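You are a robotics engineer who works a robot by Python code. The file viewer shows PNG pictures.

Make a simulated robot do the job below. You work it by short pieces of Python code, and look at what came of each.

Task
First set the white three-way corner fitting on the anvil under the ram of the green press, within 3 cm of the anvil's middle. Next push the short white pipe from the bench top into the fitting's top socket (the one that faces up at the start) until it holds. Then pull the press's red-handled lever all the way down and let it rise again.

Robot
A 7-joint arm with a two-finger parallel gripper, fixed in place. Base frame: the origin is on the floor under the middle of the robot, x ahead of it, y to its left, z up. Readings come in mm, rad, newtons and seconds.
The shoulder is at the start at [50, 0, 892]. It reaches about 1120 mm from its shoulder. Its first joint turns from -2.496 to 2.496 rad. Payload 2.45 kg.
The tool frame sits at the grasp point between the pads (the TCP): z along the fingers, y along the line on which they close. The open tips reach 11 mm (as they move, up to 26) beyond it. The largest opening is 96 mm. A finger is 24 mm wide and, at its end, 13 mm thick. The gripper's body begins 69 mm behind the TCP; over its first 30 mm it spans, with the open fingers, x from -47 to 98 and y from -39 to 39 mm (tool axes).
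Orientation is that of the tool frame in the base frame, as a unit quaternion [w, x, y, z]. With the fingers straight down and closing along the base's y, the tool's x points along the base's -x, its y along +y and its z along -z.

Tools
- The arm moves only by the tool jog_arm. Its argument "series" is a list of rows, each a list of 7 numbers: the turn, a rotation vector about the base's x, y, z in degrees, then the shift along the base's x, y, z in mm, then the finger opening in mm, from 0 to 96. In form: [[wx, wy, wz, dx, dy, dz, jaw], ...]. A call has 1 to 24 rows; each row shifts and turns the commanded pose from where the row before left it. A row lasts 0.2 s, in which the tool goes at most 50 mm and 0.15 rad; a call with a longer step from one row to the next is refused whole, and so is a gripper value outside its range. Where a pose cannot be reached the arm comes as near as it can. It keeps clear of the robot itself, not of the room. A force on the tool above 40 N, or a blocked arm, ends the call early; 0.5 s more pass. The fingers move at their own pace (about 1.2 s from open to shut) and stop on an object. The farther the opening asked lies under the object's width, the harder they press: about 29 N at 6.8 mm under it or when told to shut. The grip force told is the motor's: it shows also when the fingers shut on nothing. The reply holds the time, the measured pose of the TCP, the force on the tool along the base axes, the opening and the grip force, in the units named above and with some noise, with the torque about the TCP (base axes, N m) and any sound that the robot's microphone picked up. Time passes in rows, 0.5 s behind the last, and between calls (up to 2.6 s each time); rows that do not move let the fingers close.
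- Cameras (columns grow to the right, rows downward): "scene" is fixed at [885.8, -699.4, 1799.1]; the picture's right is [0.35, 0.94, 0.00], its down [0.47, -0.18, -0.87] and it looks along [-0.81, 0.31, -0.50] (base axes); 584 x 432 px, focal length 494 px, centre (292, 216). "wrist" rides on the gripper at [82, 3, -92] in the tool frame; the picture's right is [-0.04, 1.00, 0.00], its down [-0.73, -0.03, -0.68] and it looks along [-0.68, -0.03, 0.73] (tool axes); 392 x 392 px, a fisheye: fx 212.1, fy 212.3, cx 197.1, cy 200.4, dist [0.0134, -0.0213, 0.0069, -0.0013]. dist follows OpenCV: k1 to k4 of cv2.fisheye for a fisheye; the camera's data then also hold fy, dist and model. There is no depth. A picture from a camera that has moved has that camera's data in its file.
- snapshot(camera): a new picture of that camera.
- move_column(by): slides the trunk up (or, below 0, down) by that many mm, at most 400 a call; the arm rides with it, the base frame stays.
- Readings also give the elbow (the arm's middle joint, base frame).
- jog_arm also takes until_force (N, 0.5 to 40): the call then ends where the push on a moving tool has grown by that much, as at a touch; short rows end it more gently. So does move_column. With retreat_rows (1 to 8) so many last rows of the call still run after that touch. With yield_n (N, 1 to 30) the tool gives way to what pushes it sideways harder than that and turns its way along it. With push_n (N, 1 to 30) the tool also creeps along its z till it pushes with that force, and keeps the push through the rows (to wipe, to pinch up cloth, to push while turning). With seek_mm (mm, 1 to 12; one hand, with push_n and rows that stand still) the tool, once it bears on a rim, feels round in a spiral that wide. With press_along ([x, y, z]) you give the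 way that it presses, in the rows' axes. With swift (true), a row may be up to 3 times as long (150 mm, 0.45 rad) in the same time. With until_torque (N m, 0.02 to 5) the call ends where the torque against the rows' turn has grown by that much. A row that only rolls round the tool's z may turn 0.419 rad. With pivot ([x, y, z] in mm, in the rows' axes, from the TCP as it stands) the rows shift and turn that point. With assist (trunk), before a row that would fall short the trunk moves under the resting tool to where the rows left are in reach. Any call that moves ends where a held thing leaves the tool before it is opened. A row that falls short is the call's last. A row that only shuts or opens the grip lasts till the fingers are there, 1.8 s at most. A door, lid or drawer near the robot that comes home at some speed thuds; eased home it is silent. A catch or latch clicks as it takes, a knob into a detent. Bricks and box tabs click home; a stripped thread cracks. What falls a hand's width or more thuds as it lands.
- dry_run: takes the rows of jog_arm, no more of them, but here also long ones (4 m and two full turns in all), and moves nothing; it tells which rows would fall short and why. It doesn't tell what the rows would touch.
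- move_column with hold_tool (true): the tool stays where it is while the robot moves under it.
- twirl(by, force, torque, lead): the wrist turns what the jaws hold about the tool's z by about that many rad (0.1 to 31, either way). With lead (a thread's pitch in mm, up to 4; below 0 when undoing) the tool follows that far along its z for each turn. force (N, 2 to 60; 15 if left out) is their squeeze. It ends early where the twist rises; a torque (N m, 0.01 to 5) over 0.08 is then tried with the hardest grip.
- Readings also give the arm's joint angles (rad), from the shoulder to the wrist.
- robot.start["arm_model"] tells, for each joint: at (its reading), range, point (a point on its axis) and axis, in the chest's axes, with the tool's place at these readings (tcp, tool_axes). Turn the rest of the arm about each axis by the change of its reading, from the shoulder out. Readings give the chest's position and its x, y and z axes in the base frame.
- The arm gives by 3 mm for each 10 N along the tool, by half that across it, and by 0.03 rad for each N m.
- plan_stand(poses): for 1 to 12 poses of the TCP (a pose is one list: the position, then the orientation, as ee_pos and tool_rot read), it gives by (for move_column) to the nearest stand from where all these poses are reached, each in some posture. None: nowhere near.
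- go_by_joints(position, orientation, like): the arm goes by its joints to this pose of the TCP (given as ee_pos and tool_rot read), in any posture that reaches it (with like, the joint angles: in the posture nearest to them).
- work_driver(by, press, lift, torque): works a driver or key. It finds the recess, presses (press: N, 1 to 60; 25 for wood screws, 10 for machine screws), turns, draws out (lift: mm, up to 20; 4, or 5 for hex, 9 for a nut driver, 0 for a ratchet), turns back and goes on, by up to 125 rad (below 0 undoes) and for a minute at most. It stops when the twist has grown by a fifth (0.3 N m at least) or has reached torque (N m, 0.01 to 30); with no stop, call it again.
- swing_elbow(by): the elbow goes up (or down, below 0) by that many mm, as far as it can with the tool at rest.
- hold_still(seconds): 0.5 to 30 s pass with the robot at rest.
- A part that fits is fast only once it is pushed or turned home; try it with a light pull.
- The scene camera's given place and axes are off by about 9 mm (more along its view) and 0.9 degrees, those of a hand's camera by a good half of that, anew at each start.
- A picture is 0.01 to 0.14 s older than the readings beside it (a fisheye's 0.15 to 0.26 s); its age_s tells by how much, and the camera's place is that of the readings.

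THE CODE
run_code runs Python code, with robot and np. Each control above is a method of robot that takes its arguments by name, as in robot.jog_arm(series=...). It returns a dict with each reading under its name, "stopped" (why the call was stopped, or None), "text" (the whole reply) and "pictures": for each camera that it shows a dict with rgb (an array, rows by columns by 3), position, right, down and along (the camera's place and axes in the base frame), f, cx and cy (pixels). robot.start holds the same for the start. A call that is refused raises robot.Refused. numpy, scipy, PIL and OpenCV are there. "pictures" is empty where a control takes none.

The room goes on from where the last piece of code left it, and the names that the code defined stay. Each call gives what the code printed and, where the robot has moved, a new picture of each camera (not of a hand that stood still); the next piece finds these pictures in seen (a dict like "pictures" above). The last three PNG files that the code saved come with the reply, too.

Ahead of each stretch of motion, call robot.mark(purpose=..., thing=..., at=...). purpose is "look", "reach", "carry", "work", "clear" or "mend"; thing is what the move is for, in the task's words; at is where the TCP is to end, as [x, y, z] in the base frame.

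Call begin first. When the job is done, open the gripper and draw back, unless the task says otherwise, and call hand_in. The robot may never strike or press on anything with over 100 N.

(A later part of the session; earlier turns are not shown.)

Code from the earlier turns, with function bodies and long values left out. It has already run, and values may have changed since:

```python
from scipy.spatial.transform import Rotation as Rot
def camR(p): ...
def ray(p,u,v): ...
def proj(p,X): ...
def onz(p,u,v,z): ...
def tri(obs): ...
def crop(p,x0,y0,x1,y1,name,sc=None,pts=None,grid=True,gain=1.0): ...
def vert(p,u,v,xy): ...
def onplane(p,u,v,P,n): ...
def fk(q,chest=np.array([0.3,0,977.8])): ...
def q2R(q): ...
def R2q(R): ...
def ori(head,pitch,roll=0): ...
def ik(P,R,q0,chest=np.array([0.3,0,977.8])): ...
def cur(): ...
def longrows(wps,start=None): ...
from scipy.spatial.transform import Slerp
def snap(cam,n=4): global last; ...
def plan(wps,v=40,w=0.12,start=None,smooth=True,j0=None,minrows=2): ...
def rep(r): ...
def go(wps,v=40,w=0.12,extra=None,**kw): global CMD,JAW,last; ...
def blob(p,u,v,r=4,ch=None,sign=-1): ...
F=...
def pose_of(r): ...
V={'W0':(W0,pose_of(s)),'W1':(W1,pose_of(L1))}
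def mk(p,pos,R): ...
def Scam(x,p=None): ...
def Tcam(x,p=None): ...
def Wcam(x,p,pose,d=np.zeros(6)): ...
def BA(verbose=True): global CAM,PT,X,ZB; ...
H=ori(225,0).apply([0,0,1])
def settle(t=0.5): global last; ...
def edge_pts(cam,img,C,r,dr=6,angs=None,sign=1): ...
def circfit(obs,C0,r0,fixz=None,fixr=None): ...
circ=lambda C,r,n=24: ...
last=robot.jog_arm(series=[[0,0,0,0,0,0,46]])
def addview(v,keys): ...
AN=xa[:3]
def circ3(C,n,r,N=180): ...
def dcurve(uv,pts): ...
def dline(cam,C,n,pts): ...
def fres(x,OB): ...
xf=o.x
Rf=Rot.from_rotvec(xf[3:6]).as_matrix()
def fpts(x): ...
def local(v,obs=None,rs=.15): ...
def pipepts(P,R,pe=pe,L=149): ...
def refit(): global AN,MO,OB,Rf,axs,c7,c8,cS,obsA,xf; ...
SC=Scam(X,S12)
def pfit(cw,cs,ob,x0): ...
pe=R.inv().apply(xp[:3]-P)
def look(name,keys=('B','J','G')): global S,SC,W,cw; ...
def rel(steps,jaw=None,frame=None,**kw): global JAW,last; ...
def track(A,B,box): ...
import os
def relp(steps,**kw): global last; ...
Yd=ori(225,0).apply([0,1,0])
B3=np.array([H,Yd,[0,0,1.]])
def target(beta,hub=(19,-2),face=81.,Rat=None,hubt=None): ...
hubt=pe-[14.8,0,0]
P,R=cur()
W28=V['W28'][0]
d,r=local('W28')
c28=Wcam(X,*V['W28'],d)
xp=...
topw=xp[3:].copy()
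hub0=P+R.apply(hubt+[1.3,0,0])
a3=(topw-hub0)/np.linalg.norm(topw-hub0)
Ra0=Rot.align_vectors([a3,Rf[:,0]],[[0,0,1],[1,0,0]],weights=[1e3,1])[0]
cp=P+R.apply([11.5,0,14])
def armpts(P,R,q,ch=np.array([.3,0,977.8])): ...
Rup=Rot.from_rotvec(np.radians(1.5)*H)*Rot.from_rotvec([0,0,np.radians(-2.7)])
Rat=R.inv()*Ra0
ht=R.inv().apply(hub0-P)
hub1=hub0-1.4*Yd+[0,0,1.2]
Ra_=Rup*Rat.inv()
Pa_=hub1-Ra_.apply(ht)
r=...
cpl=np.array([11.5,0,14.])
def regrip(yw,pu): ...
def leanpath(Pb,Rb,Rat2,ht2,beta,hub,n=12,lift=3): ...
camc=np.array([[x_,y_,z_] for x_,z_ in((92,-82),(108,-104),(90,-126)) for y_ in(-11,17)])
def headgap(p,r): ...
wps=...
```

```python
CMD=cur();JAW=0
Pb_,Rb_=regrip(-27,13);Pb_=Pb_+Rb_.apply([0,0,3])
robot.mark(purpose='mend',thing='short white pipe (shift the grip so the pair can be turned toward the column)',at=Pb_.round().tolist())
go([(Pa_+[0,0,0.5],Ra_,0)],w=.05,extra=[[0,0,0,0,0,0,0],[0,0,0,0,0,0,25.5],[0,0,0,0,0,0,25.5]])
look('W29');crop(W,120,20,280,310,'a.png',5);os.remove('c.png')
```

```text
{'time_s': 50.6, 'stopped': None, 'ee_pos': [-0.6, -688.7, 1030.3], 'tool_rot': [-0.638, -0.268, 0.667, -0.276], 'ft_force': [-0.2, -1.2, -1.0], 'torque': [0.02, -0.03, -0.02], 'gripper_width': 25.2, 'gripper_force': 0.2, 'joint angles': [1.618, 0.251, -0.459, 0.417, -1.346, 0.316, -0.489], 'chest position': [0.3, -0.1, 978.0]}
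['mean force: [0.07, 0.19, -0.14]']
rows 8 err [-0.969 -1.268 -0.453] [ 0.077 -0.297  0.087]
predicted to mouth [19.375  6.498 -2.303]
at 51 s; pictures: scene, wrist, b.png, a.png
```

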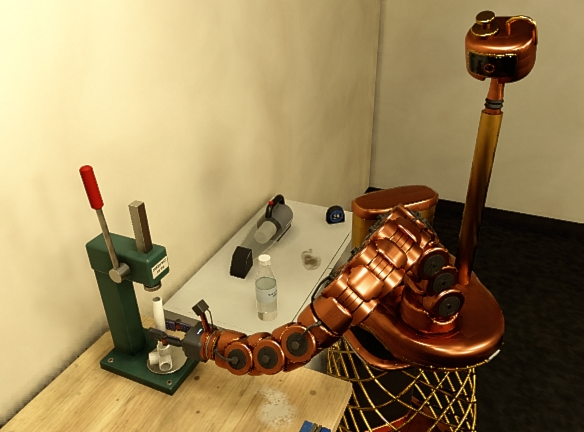

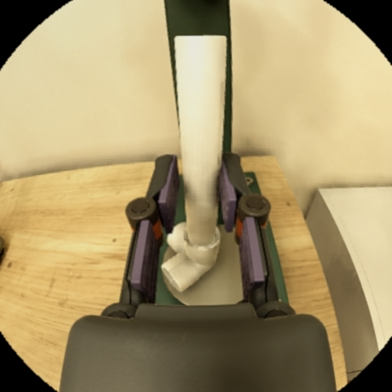

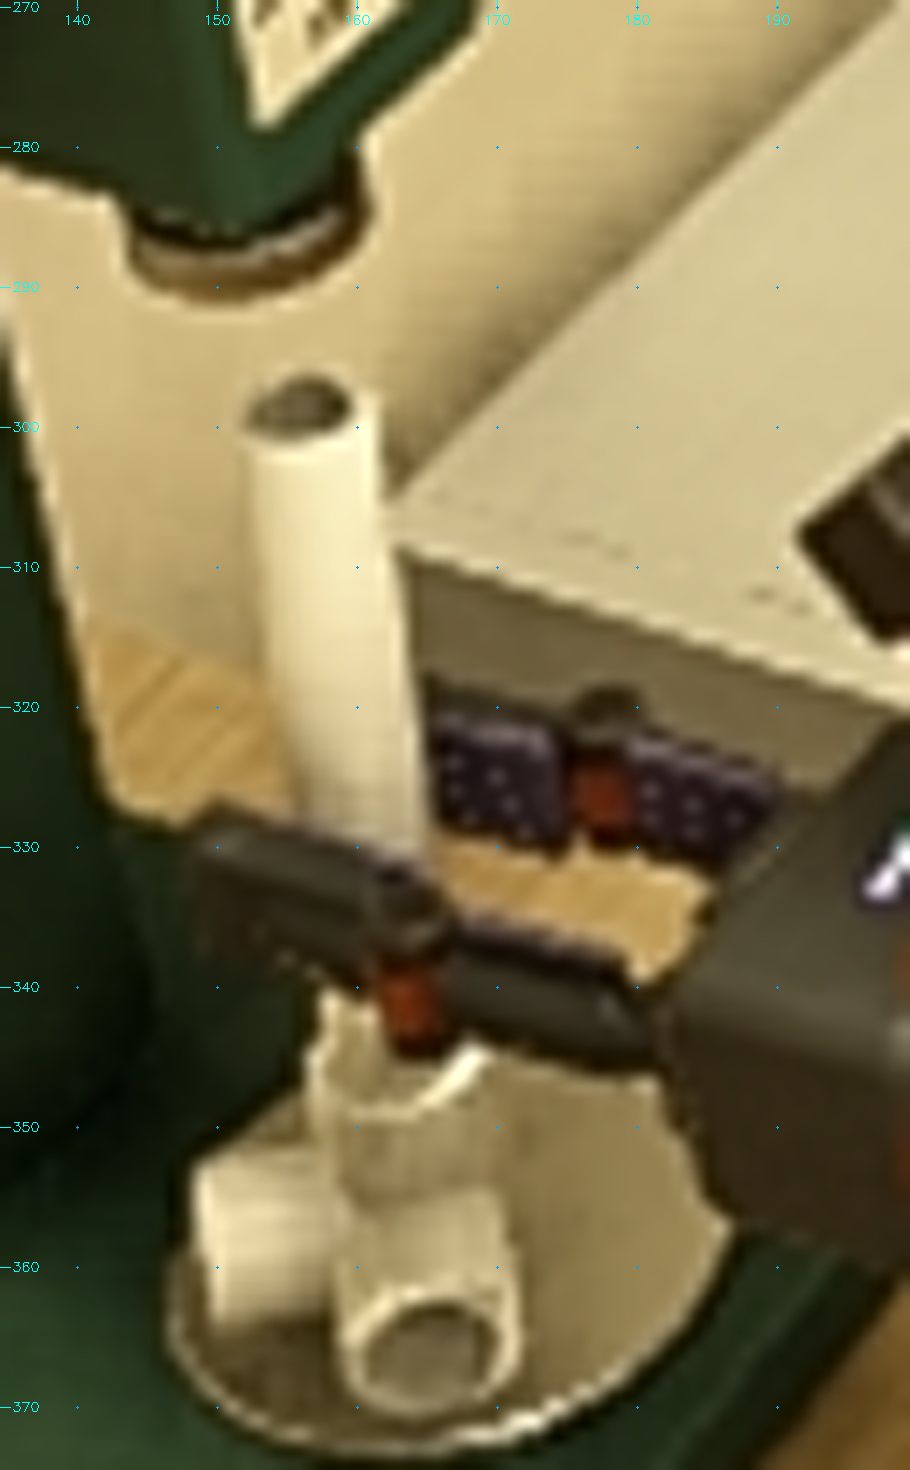

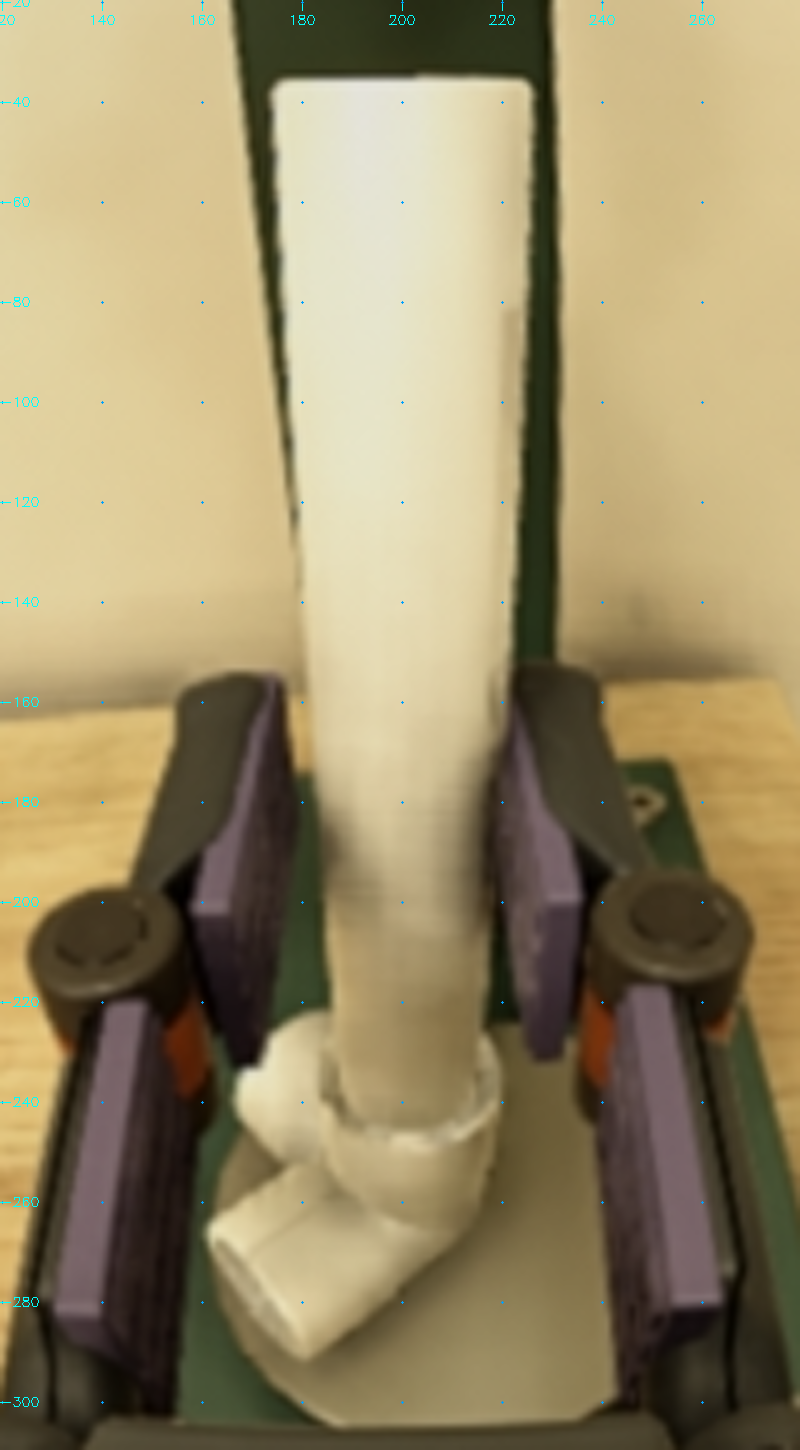

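```python
wps=[]
for t in np.linspace(0,1,7)[1:]:
    p,r=regrip(-27*t,13*t);wps.append((p+r.apply([0,0,2*t])+[0,0,0.5],r,25.5))
go(wps,w=.08)
look('W30');crop(W,120,0,280,310,'a.png',5);os.remove('c.png')
```

```text
{'time_s': 52.9, 'stopped': None, 'ee_pos': [-1.5, -694.3, 1027.8], 'tool_rot': [0.758, 0.094, -0.633, 0.127], 'ft_force': [-0.4, 0.2, 0.0], 'torque': [0.0, 0.0, 0.02], 'gripper_width': 25.2, 'gripper_force': 0.1, 'joint angles': [1.562, 0.403, -0.307, 0.248, -1.382, 0.59, -0.895], 'chest position': [0.3, -0.2, 978.0]}
rows 9 err [-0.852  0.361 -0.522] [ 0.2   -0.171  0.008]
predicted to mouth [ 20.202   4.757 -15.145]
at 53 s; pictures: scene, wrist, b.png, a.png
```

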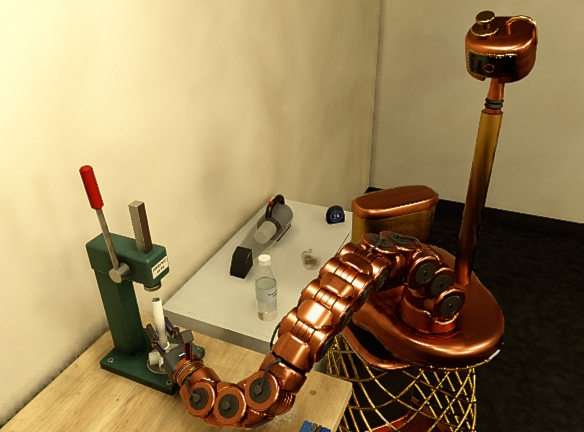

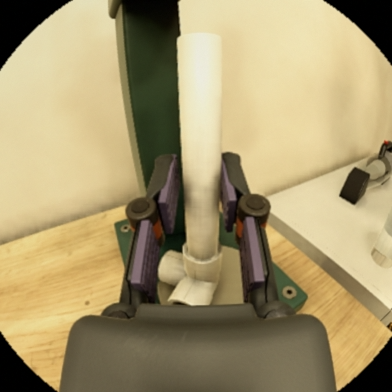

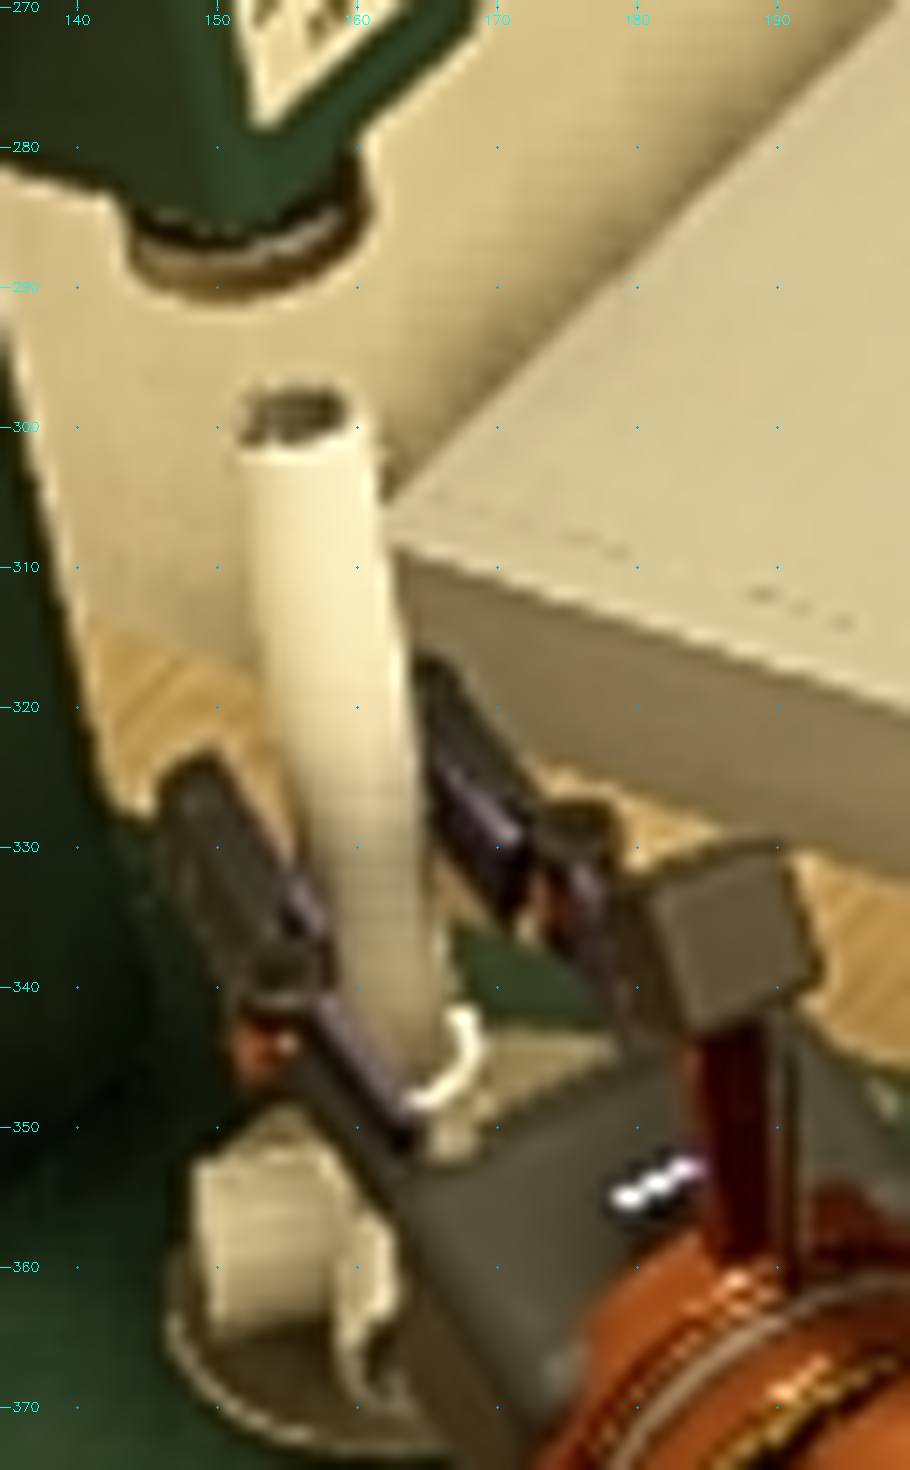

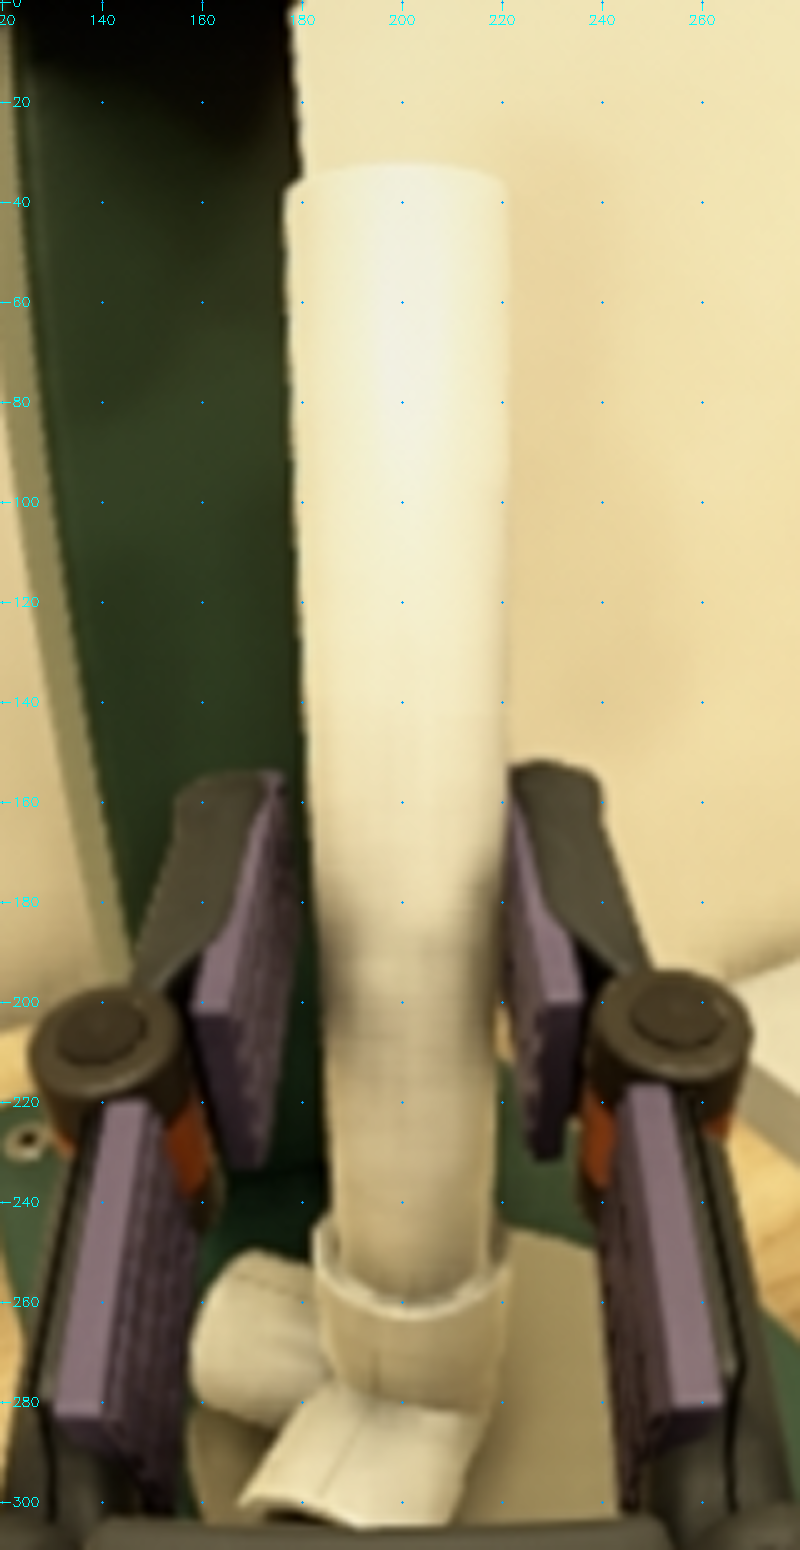

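```python
rel([[0,0,0]]*2,jaw=0)
look('W31');W31=W;P,R=cur()
F['G']['W31']=blob(W31,86.5,302,3.5);F['b3']['W31']=blob(W31,125.3,227.3,2);F['b4']['W31']=blob(W31,*proj(cw,PT['b4'])[0],2) if False else None
del F['b4']['W31']
F['b2']['W31']=blob(W31,289.5,292.5,3)
print({k:(F[k]['W31'],proj(cw,PT[k]).round(1)) for k in F if 'W31' in F[k]})
d31,r=local('W31');print(d31,r.round(1));c31=Wcam(X,*V['W31'],d31)
def apts(hub,A):
    a=A.apply([0,0,1]);return np.r_[fpts(np.r_[hub,A.as_rotvec(),xf[6:]]),circ3(hub+164.8*a,a,10.65,24)]
crop(W31,145,225,235,310,'a.png',14,pts=proj(c31,apts(hub1,Rup)),gain=1.2)
crop(W31,150,20,240,170,'c.png',9,pts=proj(c31,apts(hub1,Rup)))
crop(S,135,285,185,375,'b.png',14,pts=proj(SC,apts(hub1,Rup)))
```

```text
{'time_s': 53.8, 'stopped': None, 'ee_pos': [-1.1, -693.6, 1028.1], 'tool_rot': [0.758, 0.094, -0.633, 0.128], 'ft_force': [-0.2, 0.6, 0.6], 'torque': [0.0, -0.02, 0.05], 'gripper_width': 21.1, 'gripper_force': 29.0, 'joint angles': [1.562, 0.403, -0.307, 0.248, -1.382, 0.59, -0.897], 'chest position': [0.3, -0.2, 978.0]}
['mean force: [-0.03, -0.24, -0.03]']
from P13 [-27.446 -12.552   8.442]
predicted to mouth [ 19.795   4.305 -14.628]
{'b2': ((288.98671263377145, 292.41111829347125), array([[287.1, 293.1]])), 'G': ((87.09671614934773, 303.542735042735), array([[ 85. , 303.3]])), 'b3': ((125.45197521301317, 228.30782339271886), array([[123.7, 228.3]]))}
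[ 1.832 -0.702 -0.655 -0.    -0.035 -0.009] [ 0.1 -0.  -0.3 -0.3  0.1  0.5  0.6 -0.2 -0.2 -0.  -0.2 -0.1]
at 54 s; pictures: scene, wrist, a.png, c.png, b.png
```

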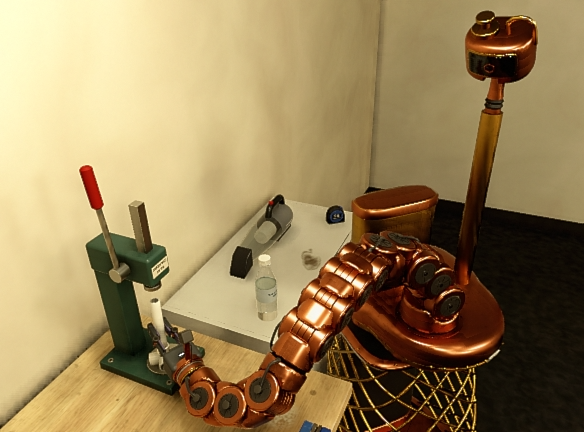

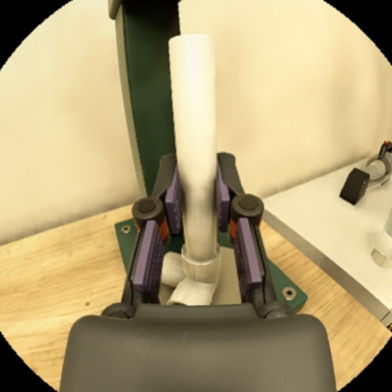

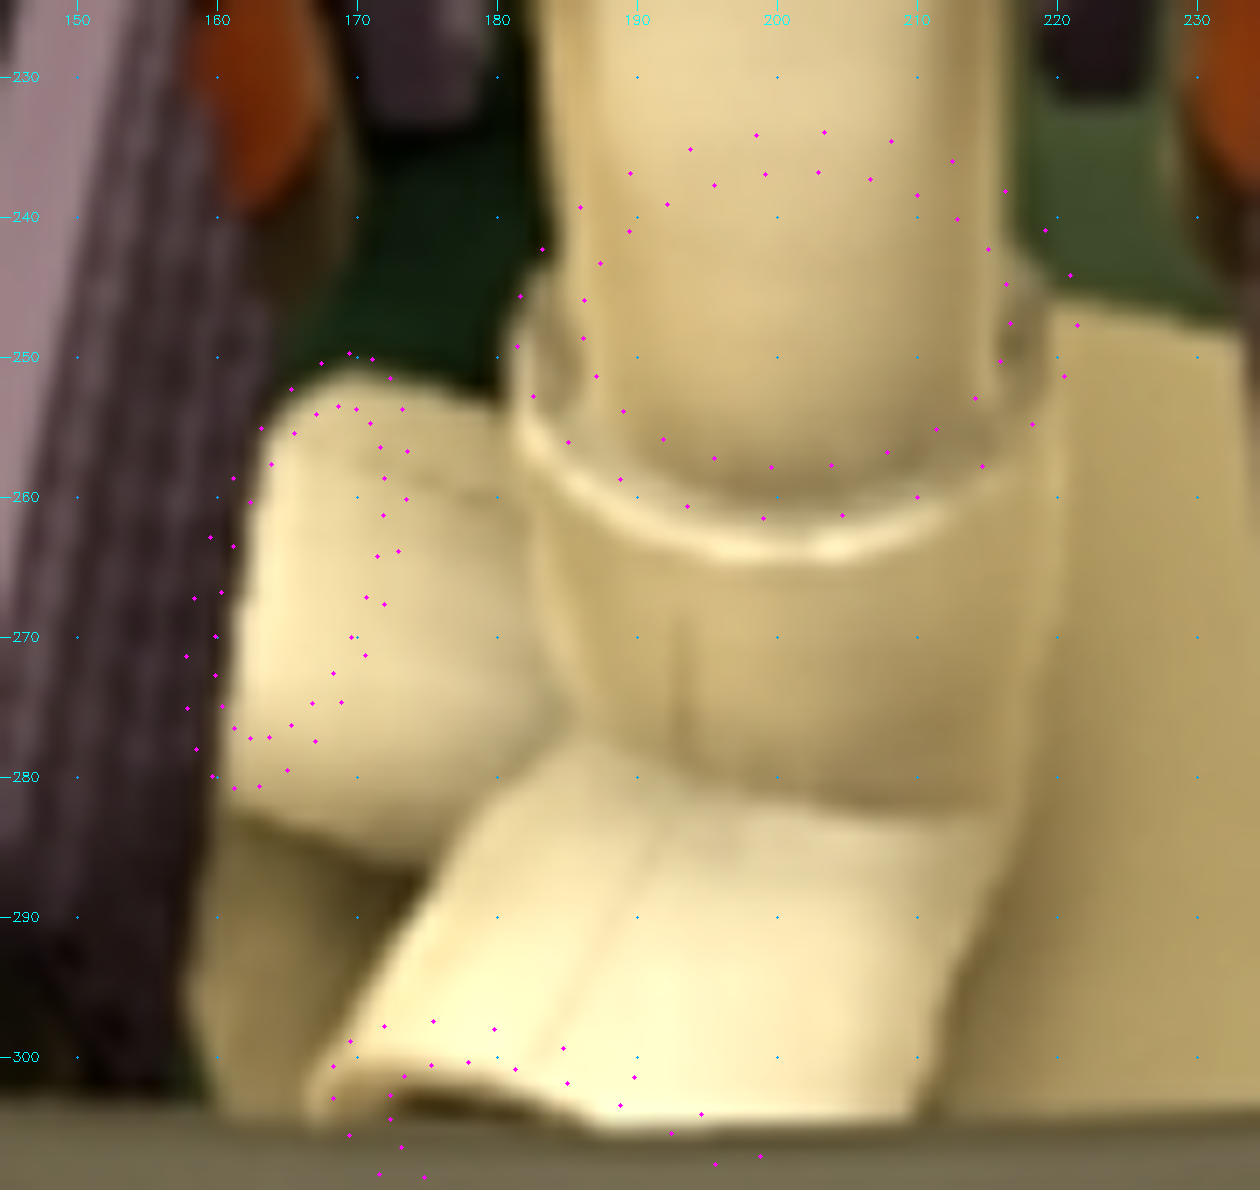

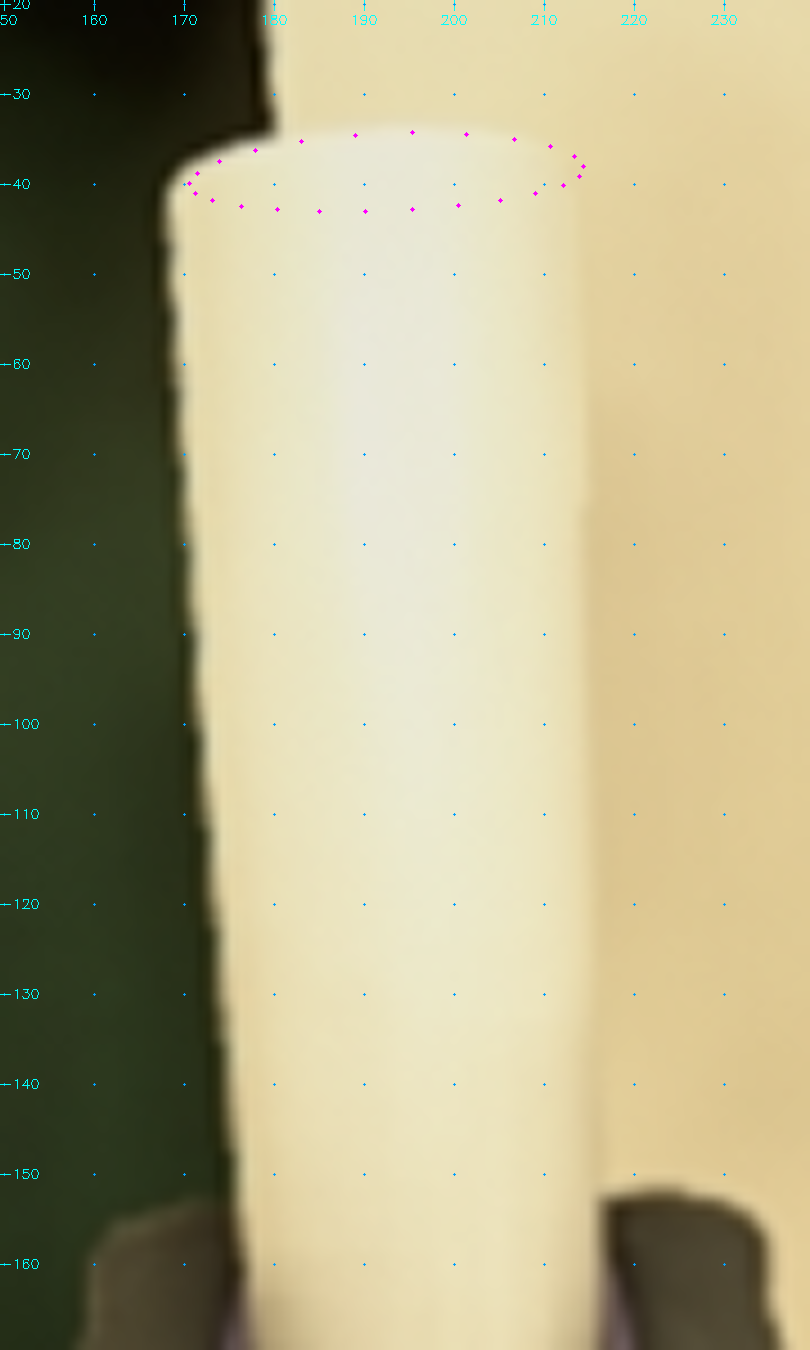

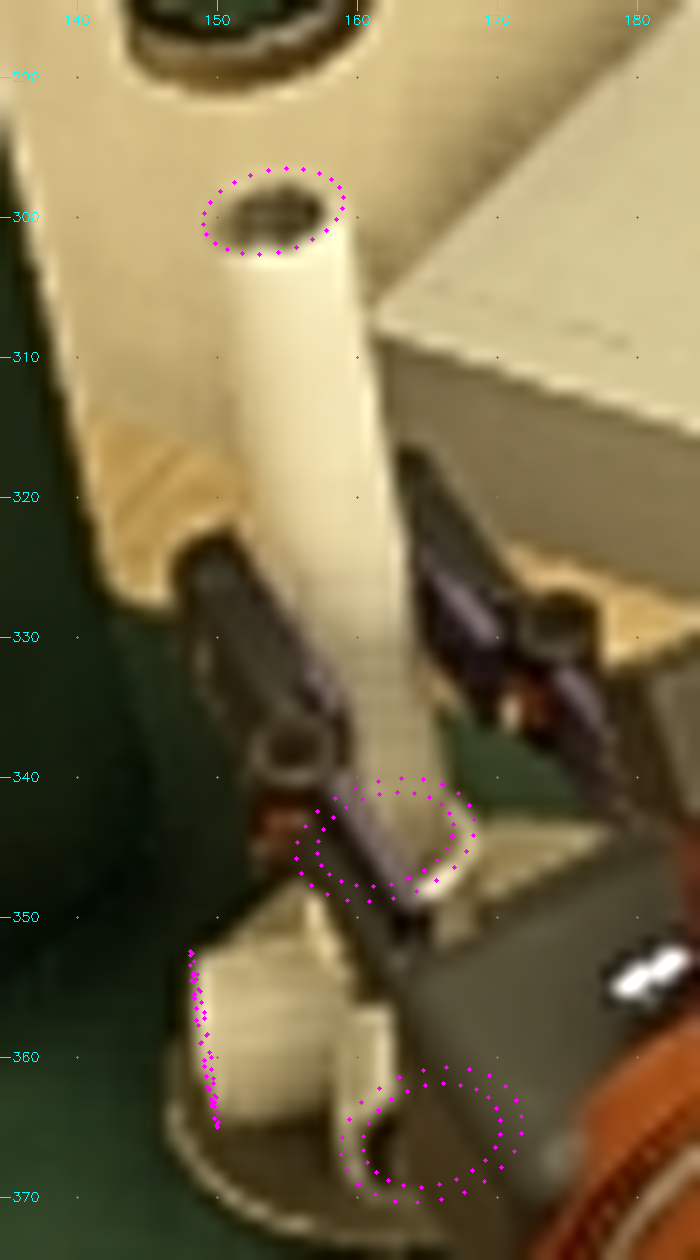

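```python
P,R=cur();CMD=cur();JAW=0
hubm=hub1+np.array([1.3,0.5,0]);Rat2=R.inv()*Rup;ht2=R.inv().apply(hubm-P-d31[:3]);print(ht2)
lp,Pt,Rt=leanpath(P,R,Rat2,ht2,23,(16.5,2),lift=2.5)
lp=[(P+[0,0,2.5],R,0)]+lp
rows=plan(lp,w=.1,v=6,start=CMD);print(len(rows),robot.dry_run(series=rows)['text'])
robot.mark(purpose='mend',thing='fitting with pipe (turn it on the anvil so the pipe rests against the column)',at=Pt.round().tolist())
go(lp,w=.1,v=6)
W=snap('wrist',6);S=snap('scene',10);V['W32']=(W,pose_of(last));cw=Wcam(X,*V['W32']);P,R=cur()
print('hub',B3@(P+R.apply(ht2)-AN),'top',B3@(P+R.apply(ht2+Rat2.apply([0,0,164.8]))-AN))
crop(W,0,0,392,392,'a.png',4,pts=proj(cw,np.r_[list(PT.values()),circ(AN,48),[AN+81*H+y_*Yd+[0,0,z_] for y_ in(-25,25) for z_ in range(0,240,20)]]))
crop(S,100,265,200,385,'b.png',12,pts=proj(SC,apts(P+R.apply(ht2),R*Rat2)))
```

```text
[-84.076   0.345  -6.726]
17 every row is in reach
{'time_s': 57.7, 'stopped': None, 'ee_pos': [-44.2, -717.4, 1025.3], 'tool_rot': [-0.433, -0.46, 0.574, -0.521], 'ft_force': [0.5, -0.1, -2.1], 'torque': [0.02, -0.01, 0.0], 'gripper_width': 21.1, 'gripper_force': 28.4, 'joint angles': [2.04, 0.192, -0.599, 0.503, -2.873, 0.356, 1.04], 'chest position': [0.3, -0.2, 977.5]}
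rows 17 err [-1.064 -0.523 -0.921] [ 0.018 -0.304 -0.228]
hub [17.306  2.011 15.171] top [ 72.403  -5.256 170.318]
at 58 s; pictures: scene, wrist, a.png, b.png
```

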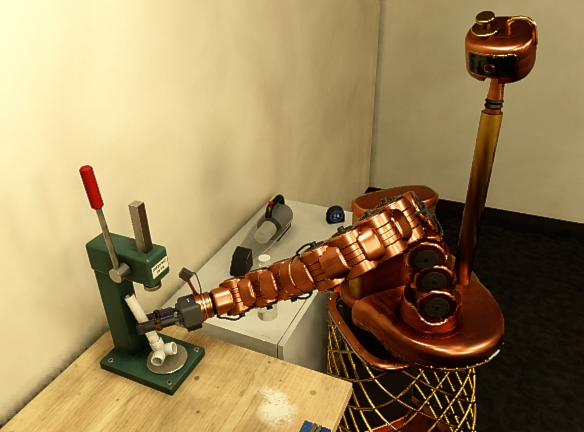

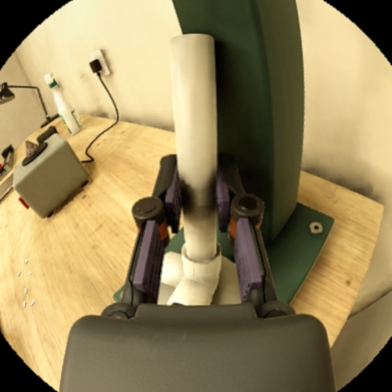

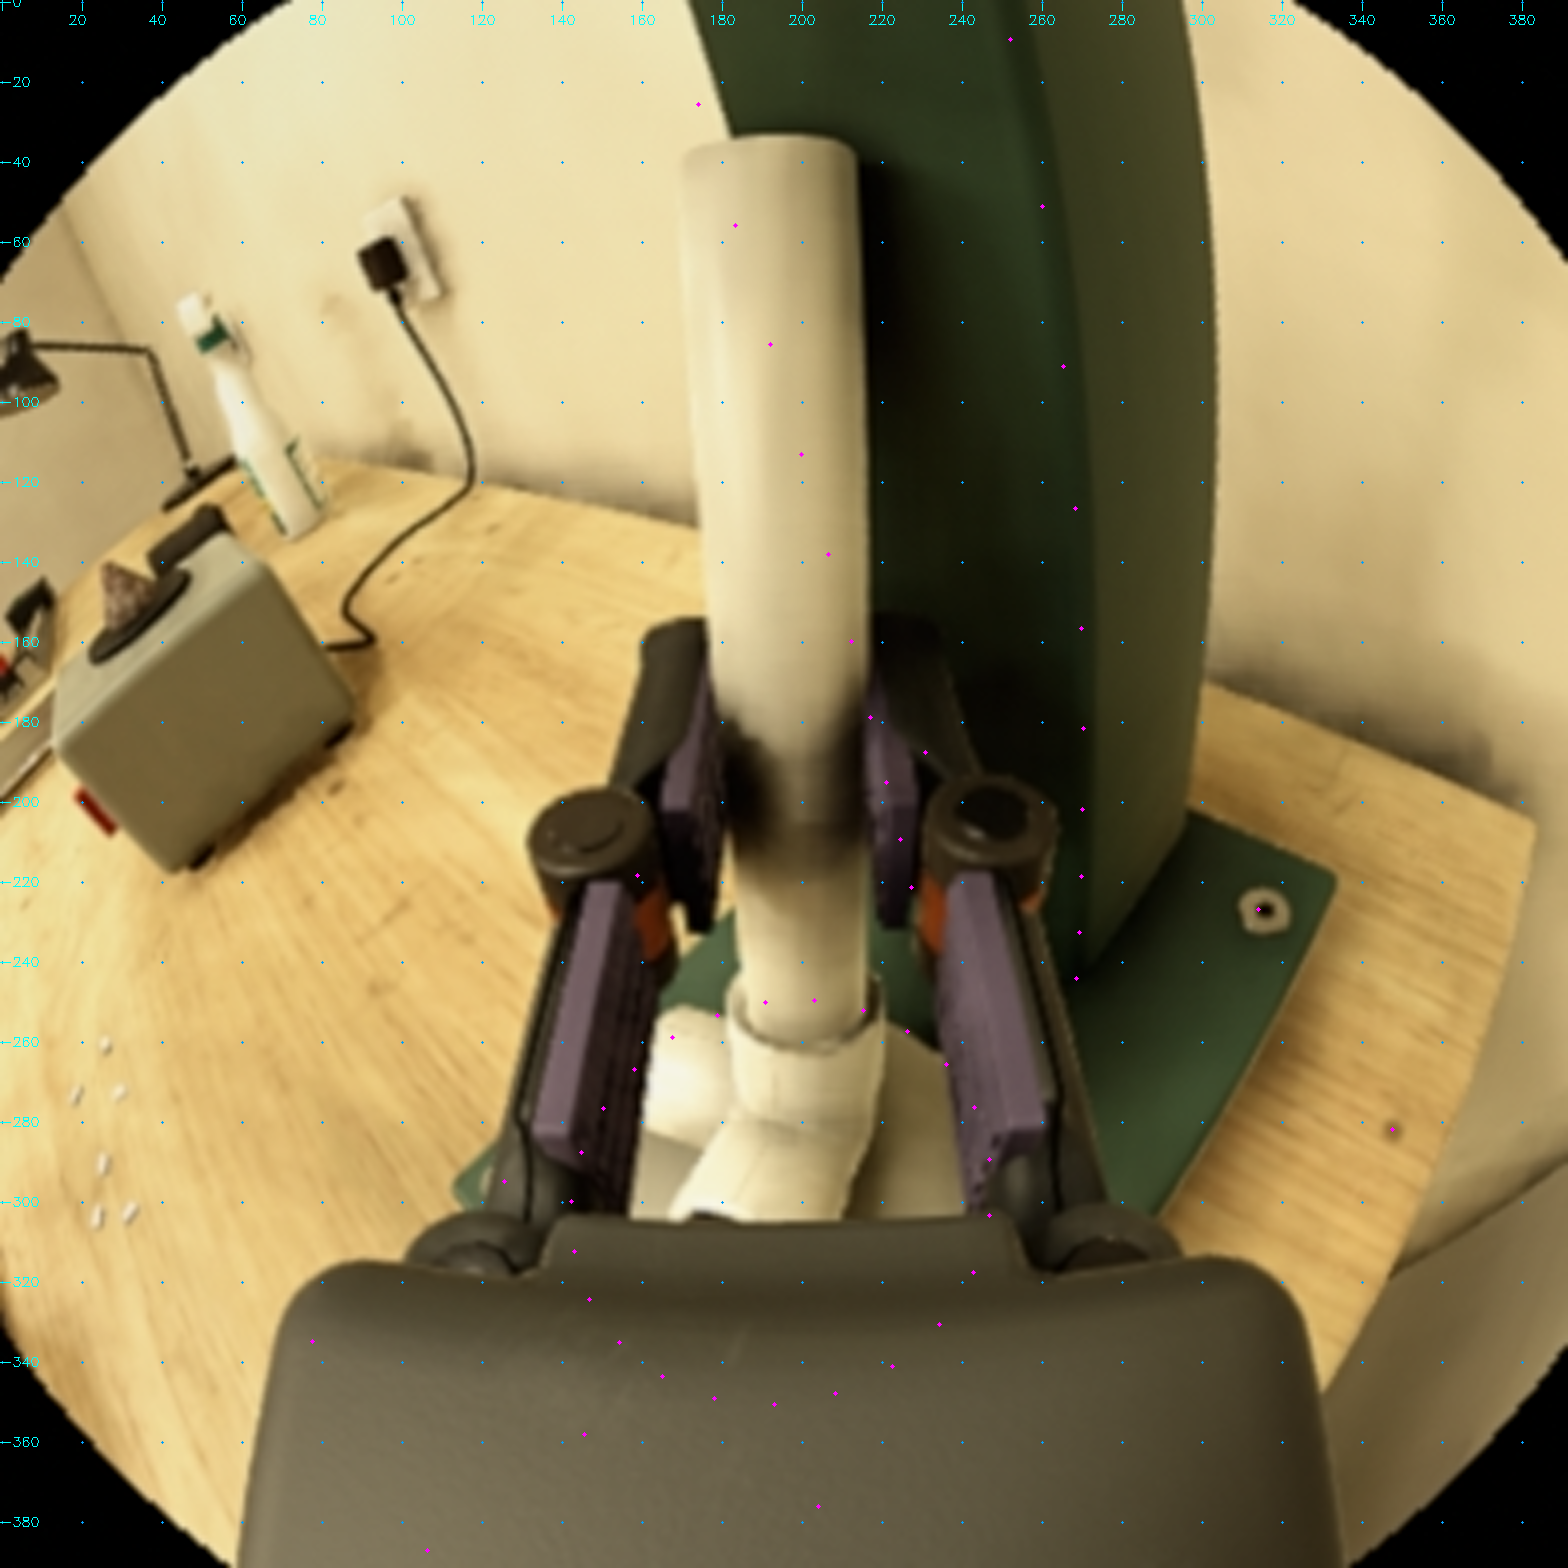

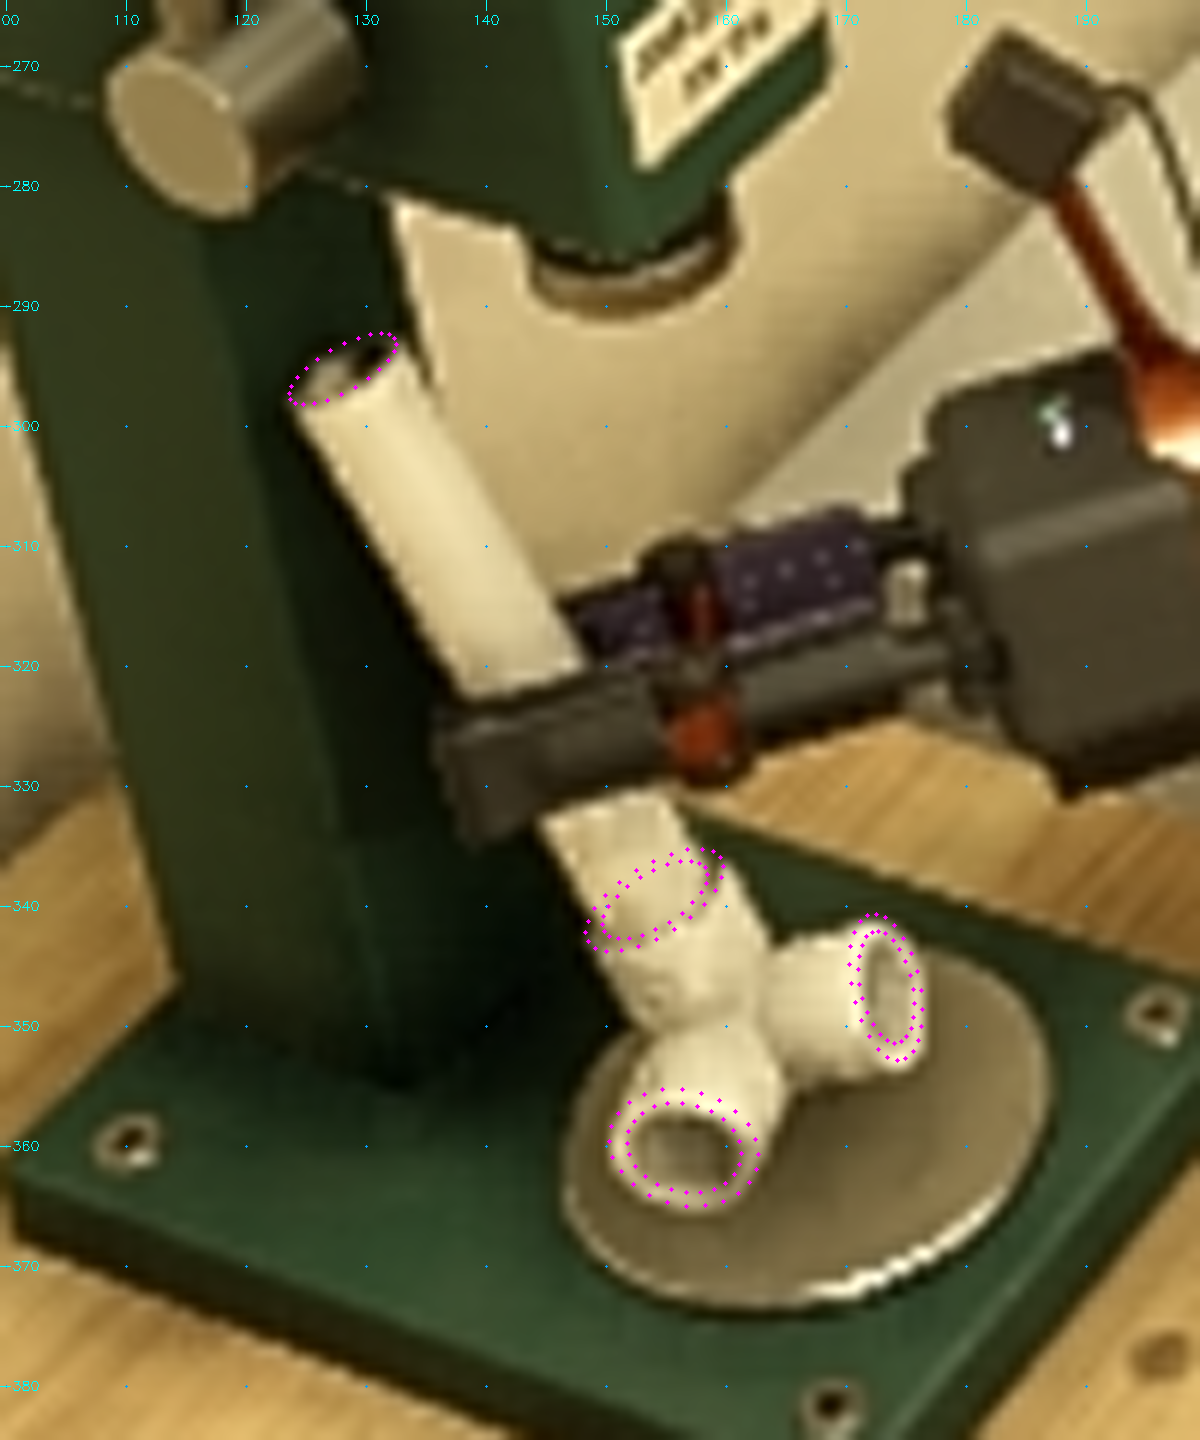

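```python
I3=Rot.identity()
rel([1.0*H+[0,0,-1.2],0.5*H+[0,0,-1.2]]+[np.array([0,0,-1.2])]*5,frame=I3,until_force=3)
P,R=cur();print('hub',B3@(P+R.apply(ht2)-AN),'top',B3@(P+R.apply(ht2+Rat2.apply([0,0,164.8]))-AN))
Wb=snap('wrist',4)
if last['stopped']:
    rel([[0,0,0]]*3,jaw=29)
W=snap('wrist',6);S=snap('scene',10);V['W33']=(W,pose_of(last));S33=S
crop(W,120,0,310,310,'a.png',5,gain=1.3)
crop(S,100,265,200,385,'b.png',12,pts=proj(SC,apts(P+R.apply(ht2),R*Rat2)))
bx={'topL':(164,28,184,52),'topR':(204,28,220,52),'sockA':(166,284,215,302),'body':(178,244,224,280)}
print({k:track(Wb,W,b).round(2).tolist() for k,b in bx.items()})
```

```text
{'time_s': 58.8, 'stopped': "stopped in row 3: the force on the tool changed by as much as was asked; the commanded pose now lies on the row's line, as far along as the tool got", 'ee_pos': [-43.1, -717.4, 1025.1], 'tool_rot': [-0.434, -0.46, 0.573, -0.521], 'ft_force': [0.5, 0.4, 1.0], 'torque': [-0.03, 0.02, -0.02], 'gripper_width': 21.1, 'gripper_force': 29.2, 'joint angles': [2.053, 0.19, -0.618, 0.501, -2.857, 0.354, 1.059], 'chest position': [0.3, -0.1, 977.5]}
["stopped in row 3: the force on the tool changed by as much as was asked; the commanded pose now lies on the row's line, as far along as the tool got"]
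from P13 [-28.518   0.593  54.977]
hub [16.758  1.234 14.912] top [ 71.419  -6.033 170.213]
{'time_s': 59.8, 'stopped': None, 'ee_pos': [-44.2, -718.3, 1024.2], 'tool_rot': [-0.434, -0.46, 0.574, -0.52], 'ft_force': [-0.5, 0.1, 0.3], 'torque': [0.03, 0.01, 0.02], 'gripper_width': 29.2, 'gripper_force': 0.1, 'joint angles': [2.058, 0.19, -0.618, 0.499, -2.861, 0.354, 1.058], 'chest position': [0.2, -0.1, 977.5]}
['mean force: [0.3, -0.1, 0.22]']
from P13 [-29.384   0.846  56.396]
{'topL': [-2.73, -0.11], 'topR': [6.04, -0.67], 'sockA': [-1.0, 1.72], 'body': [-0.59, 2.01]}
at 60 s; pictures: scene, wrist, a.png, b.png
```

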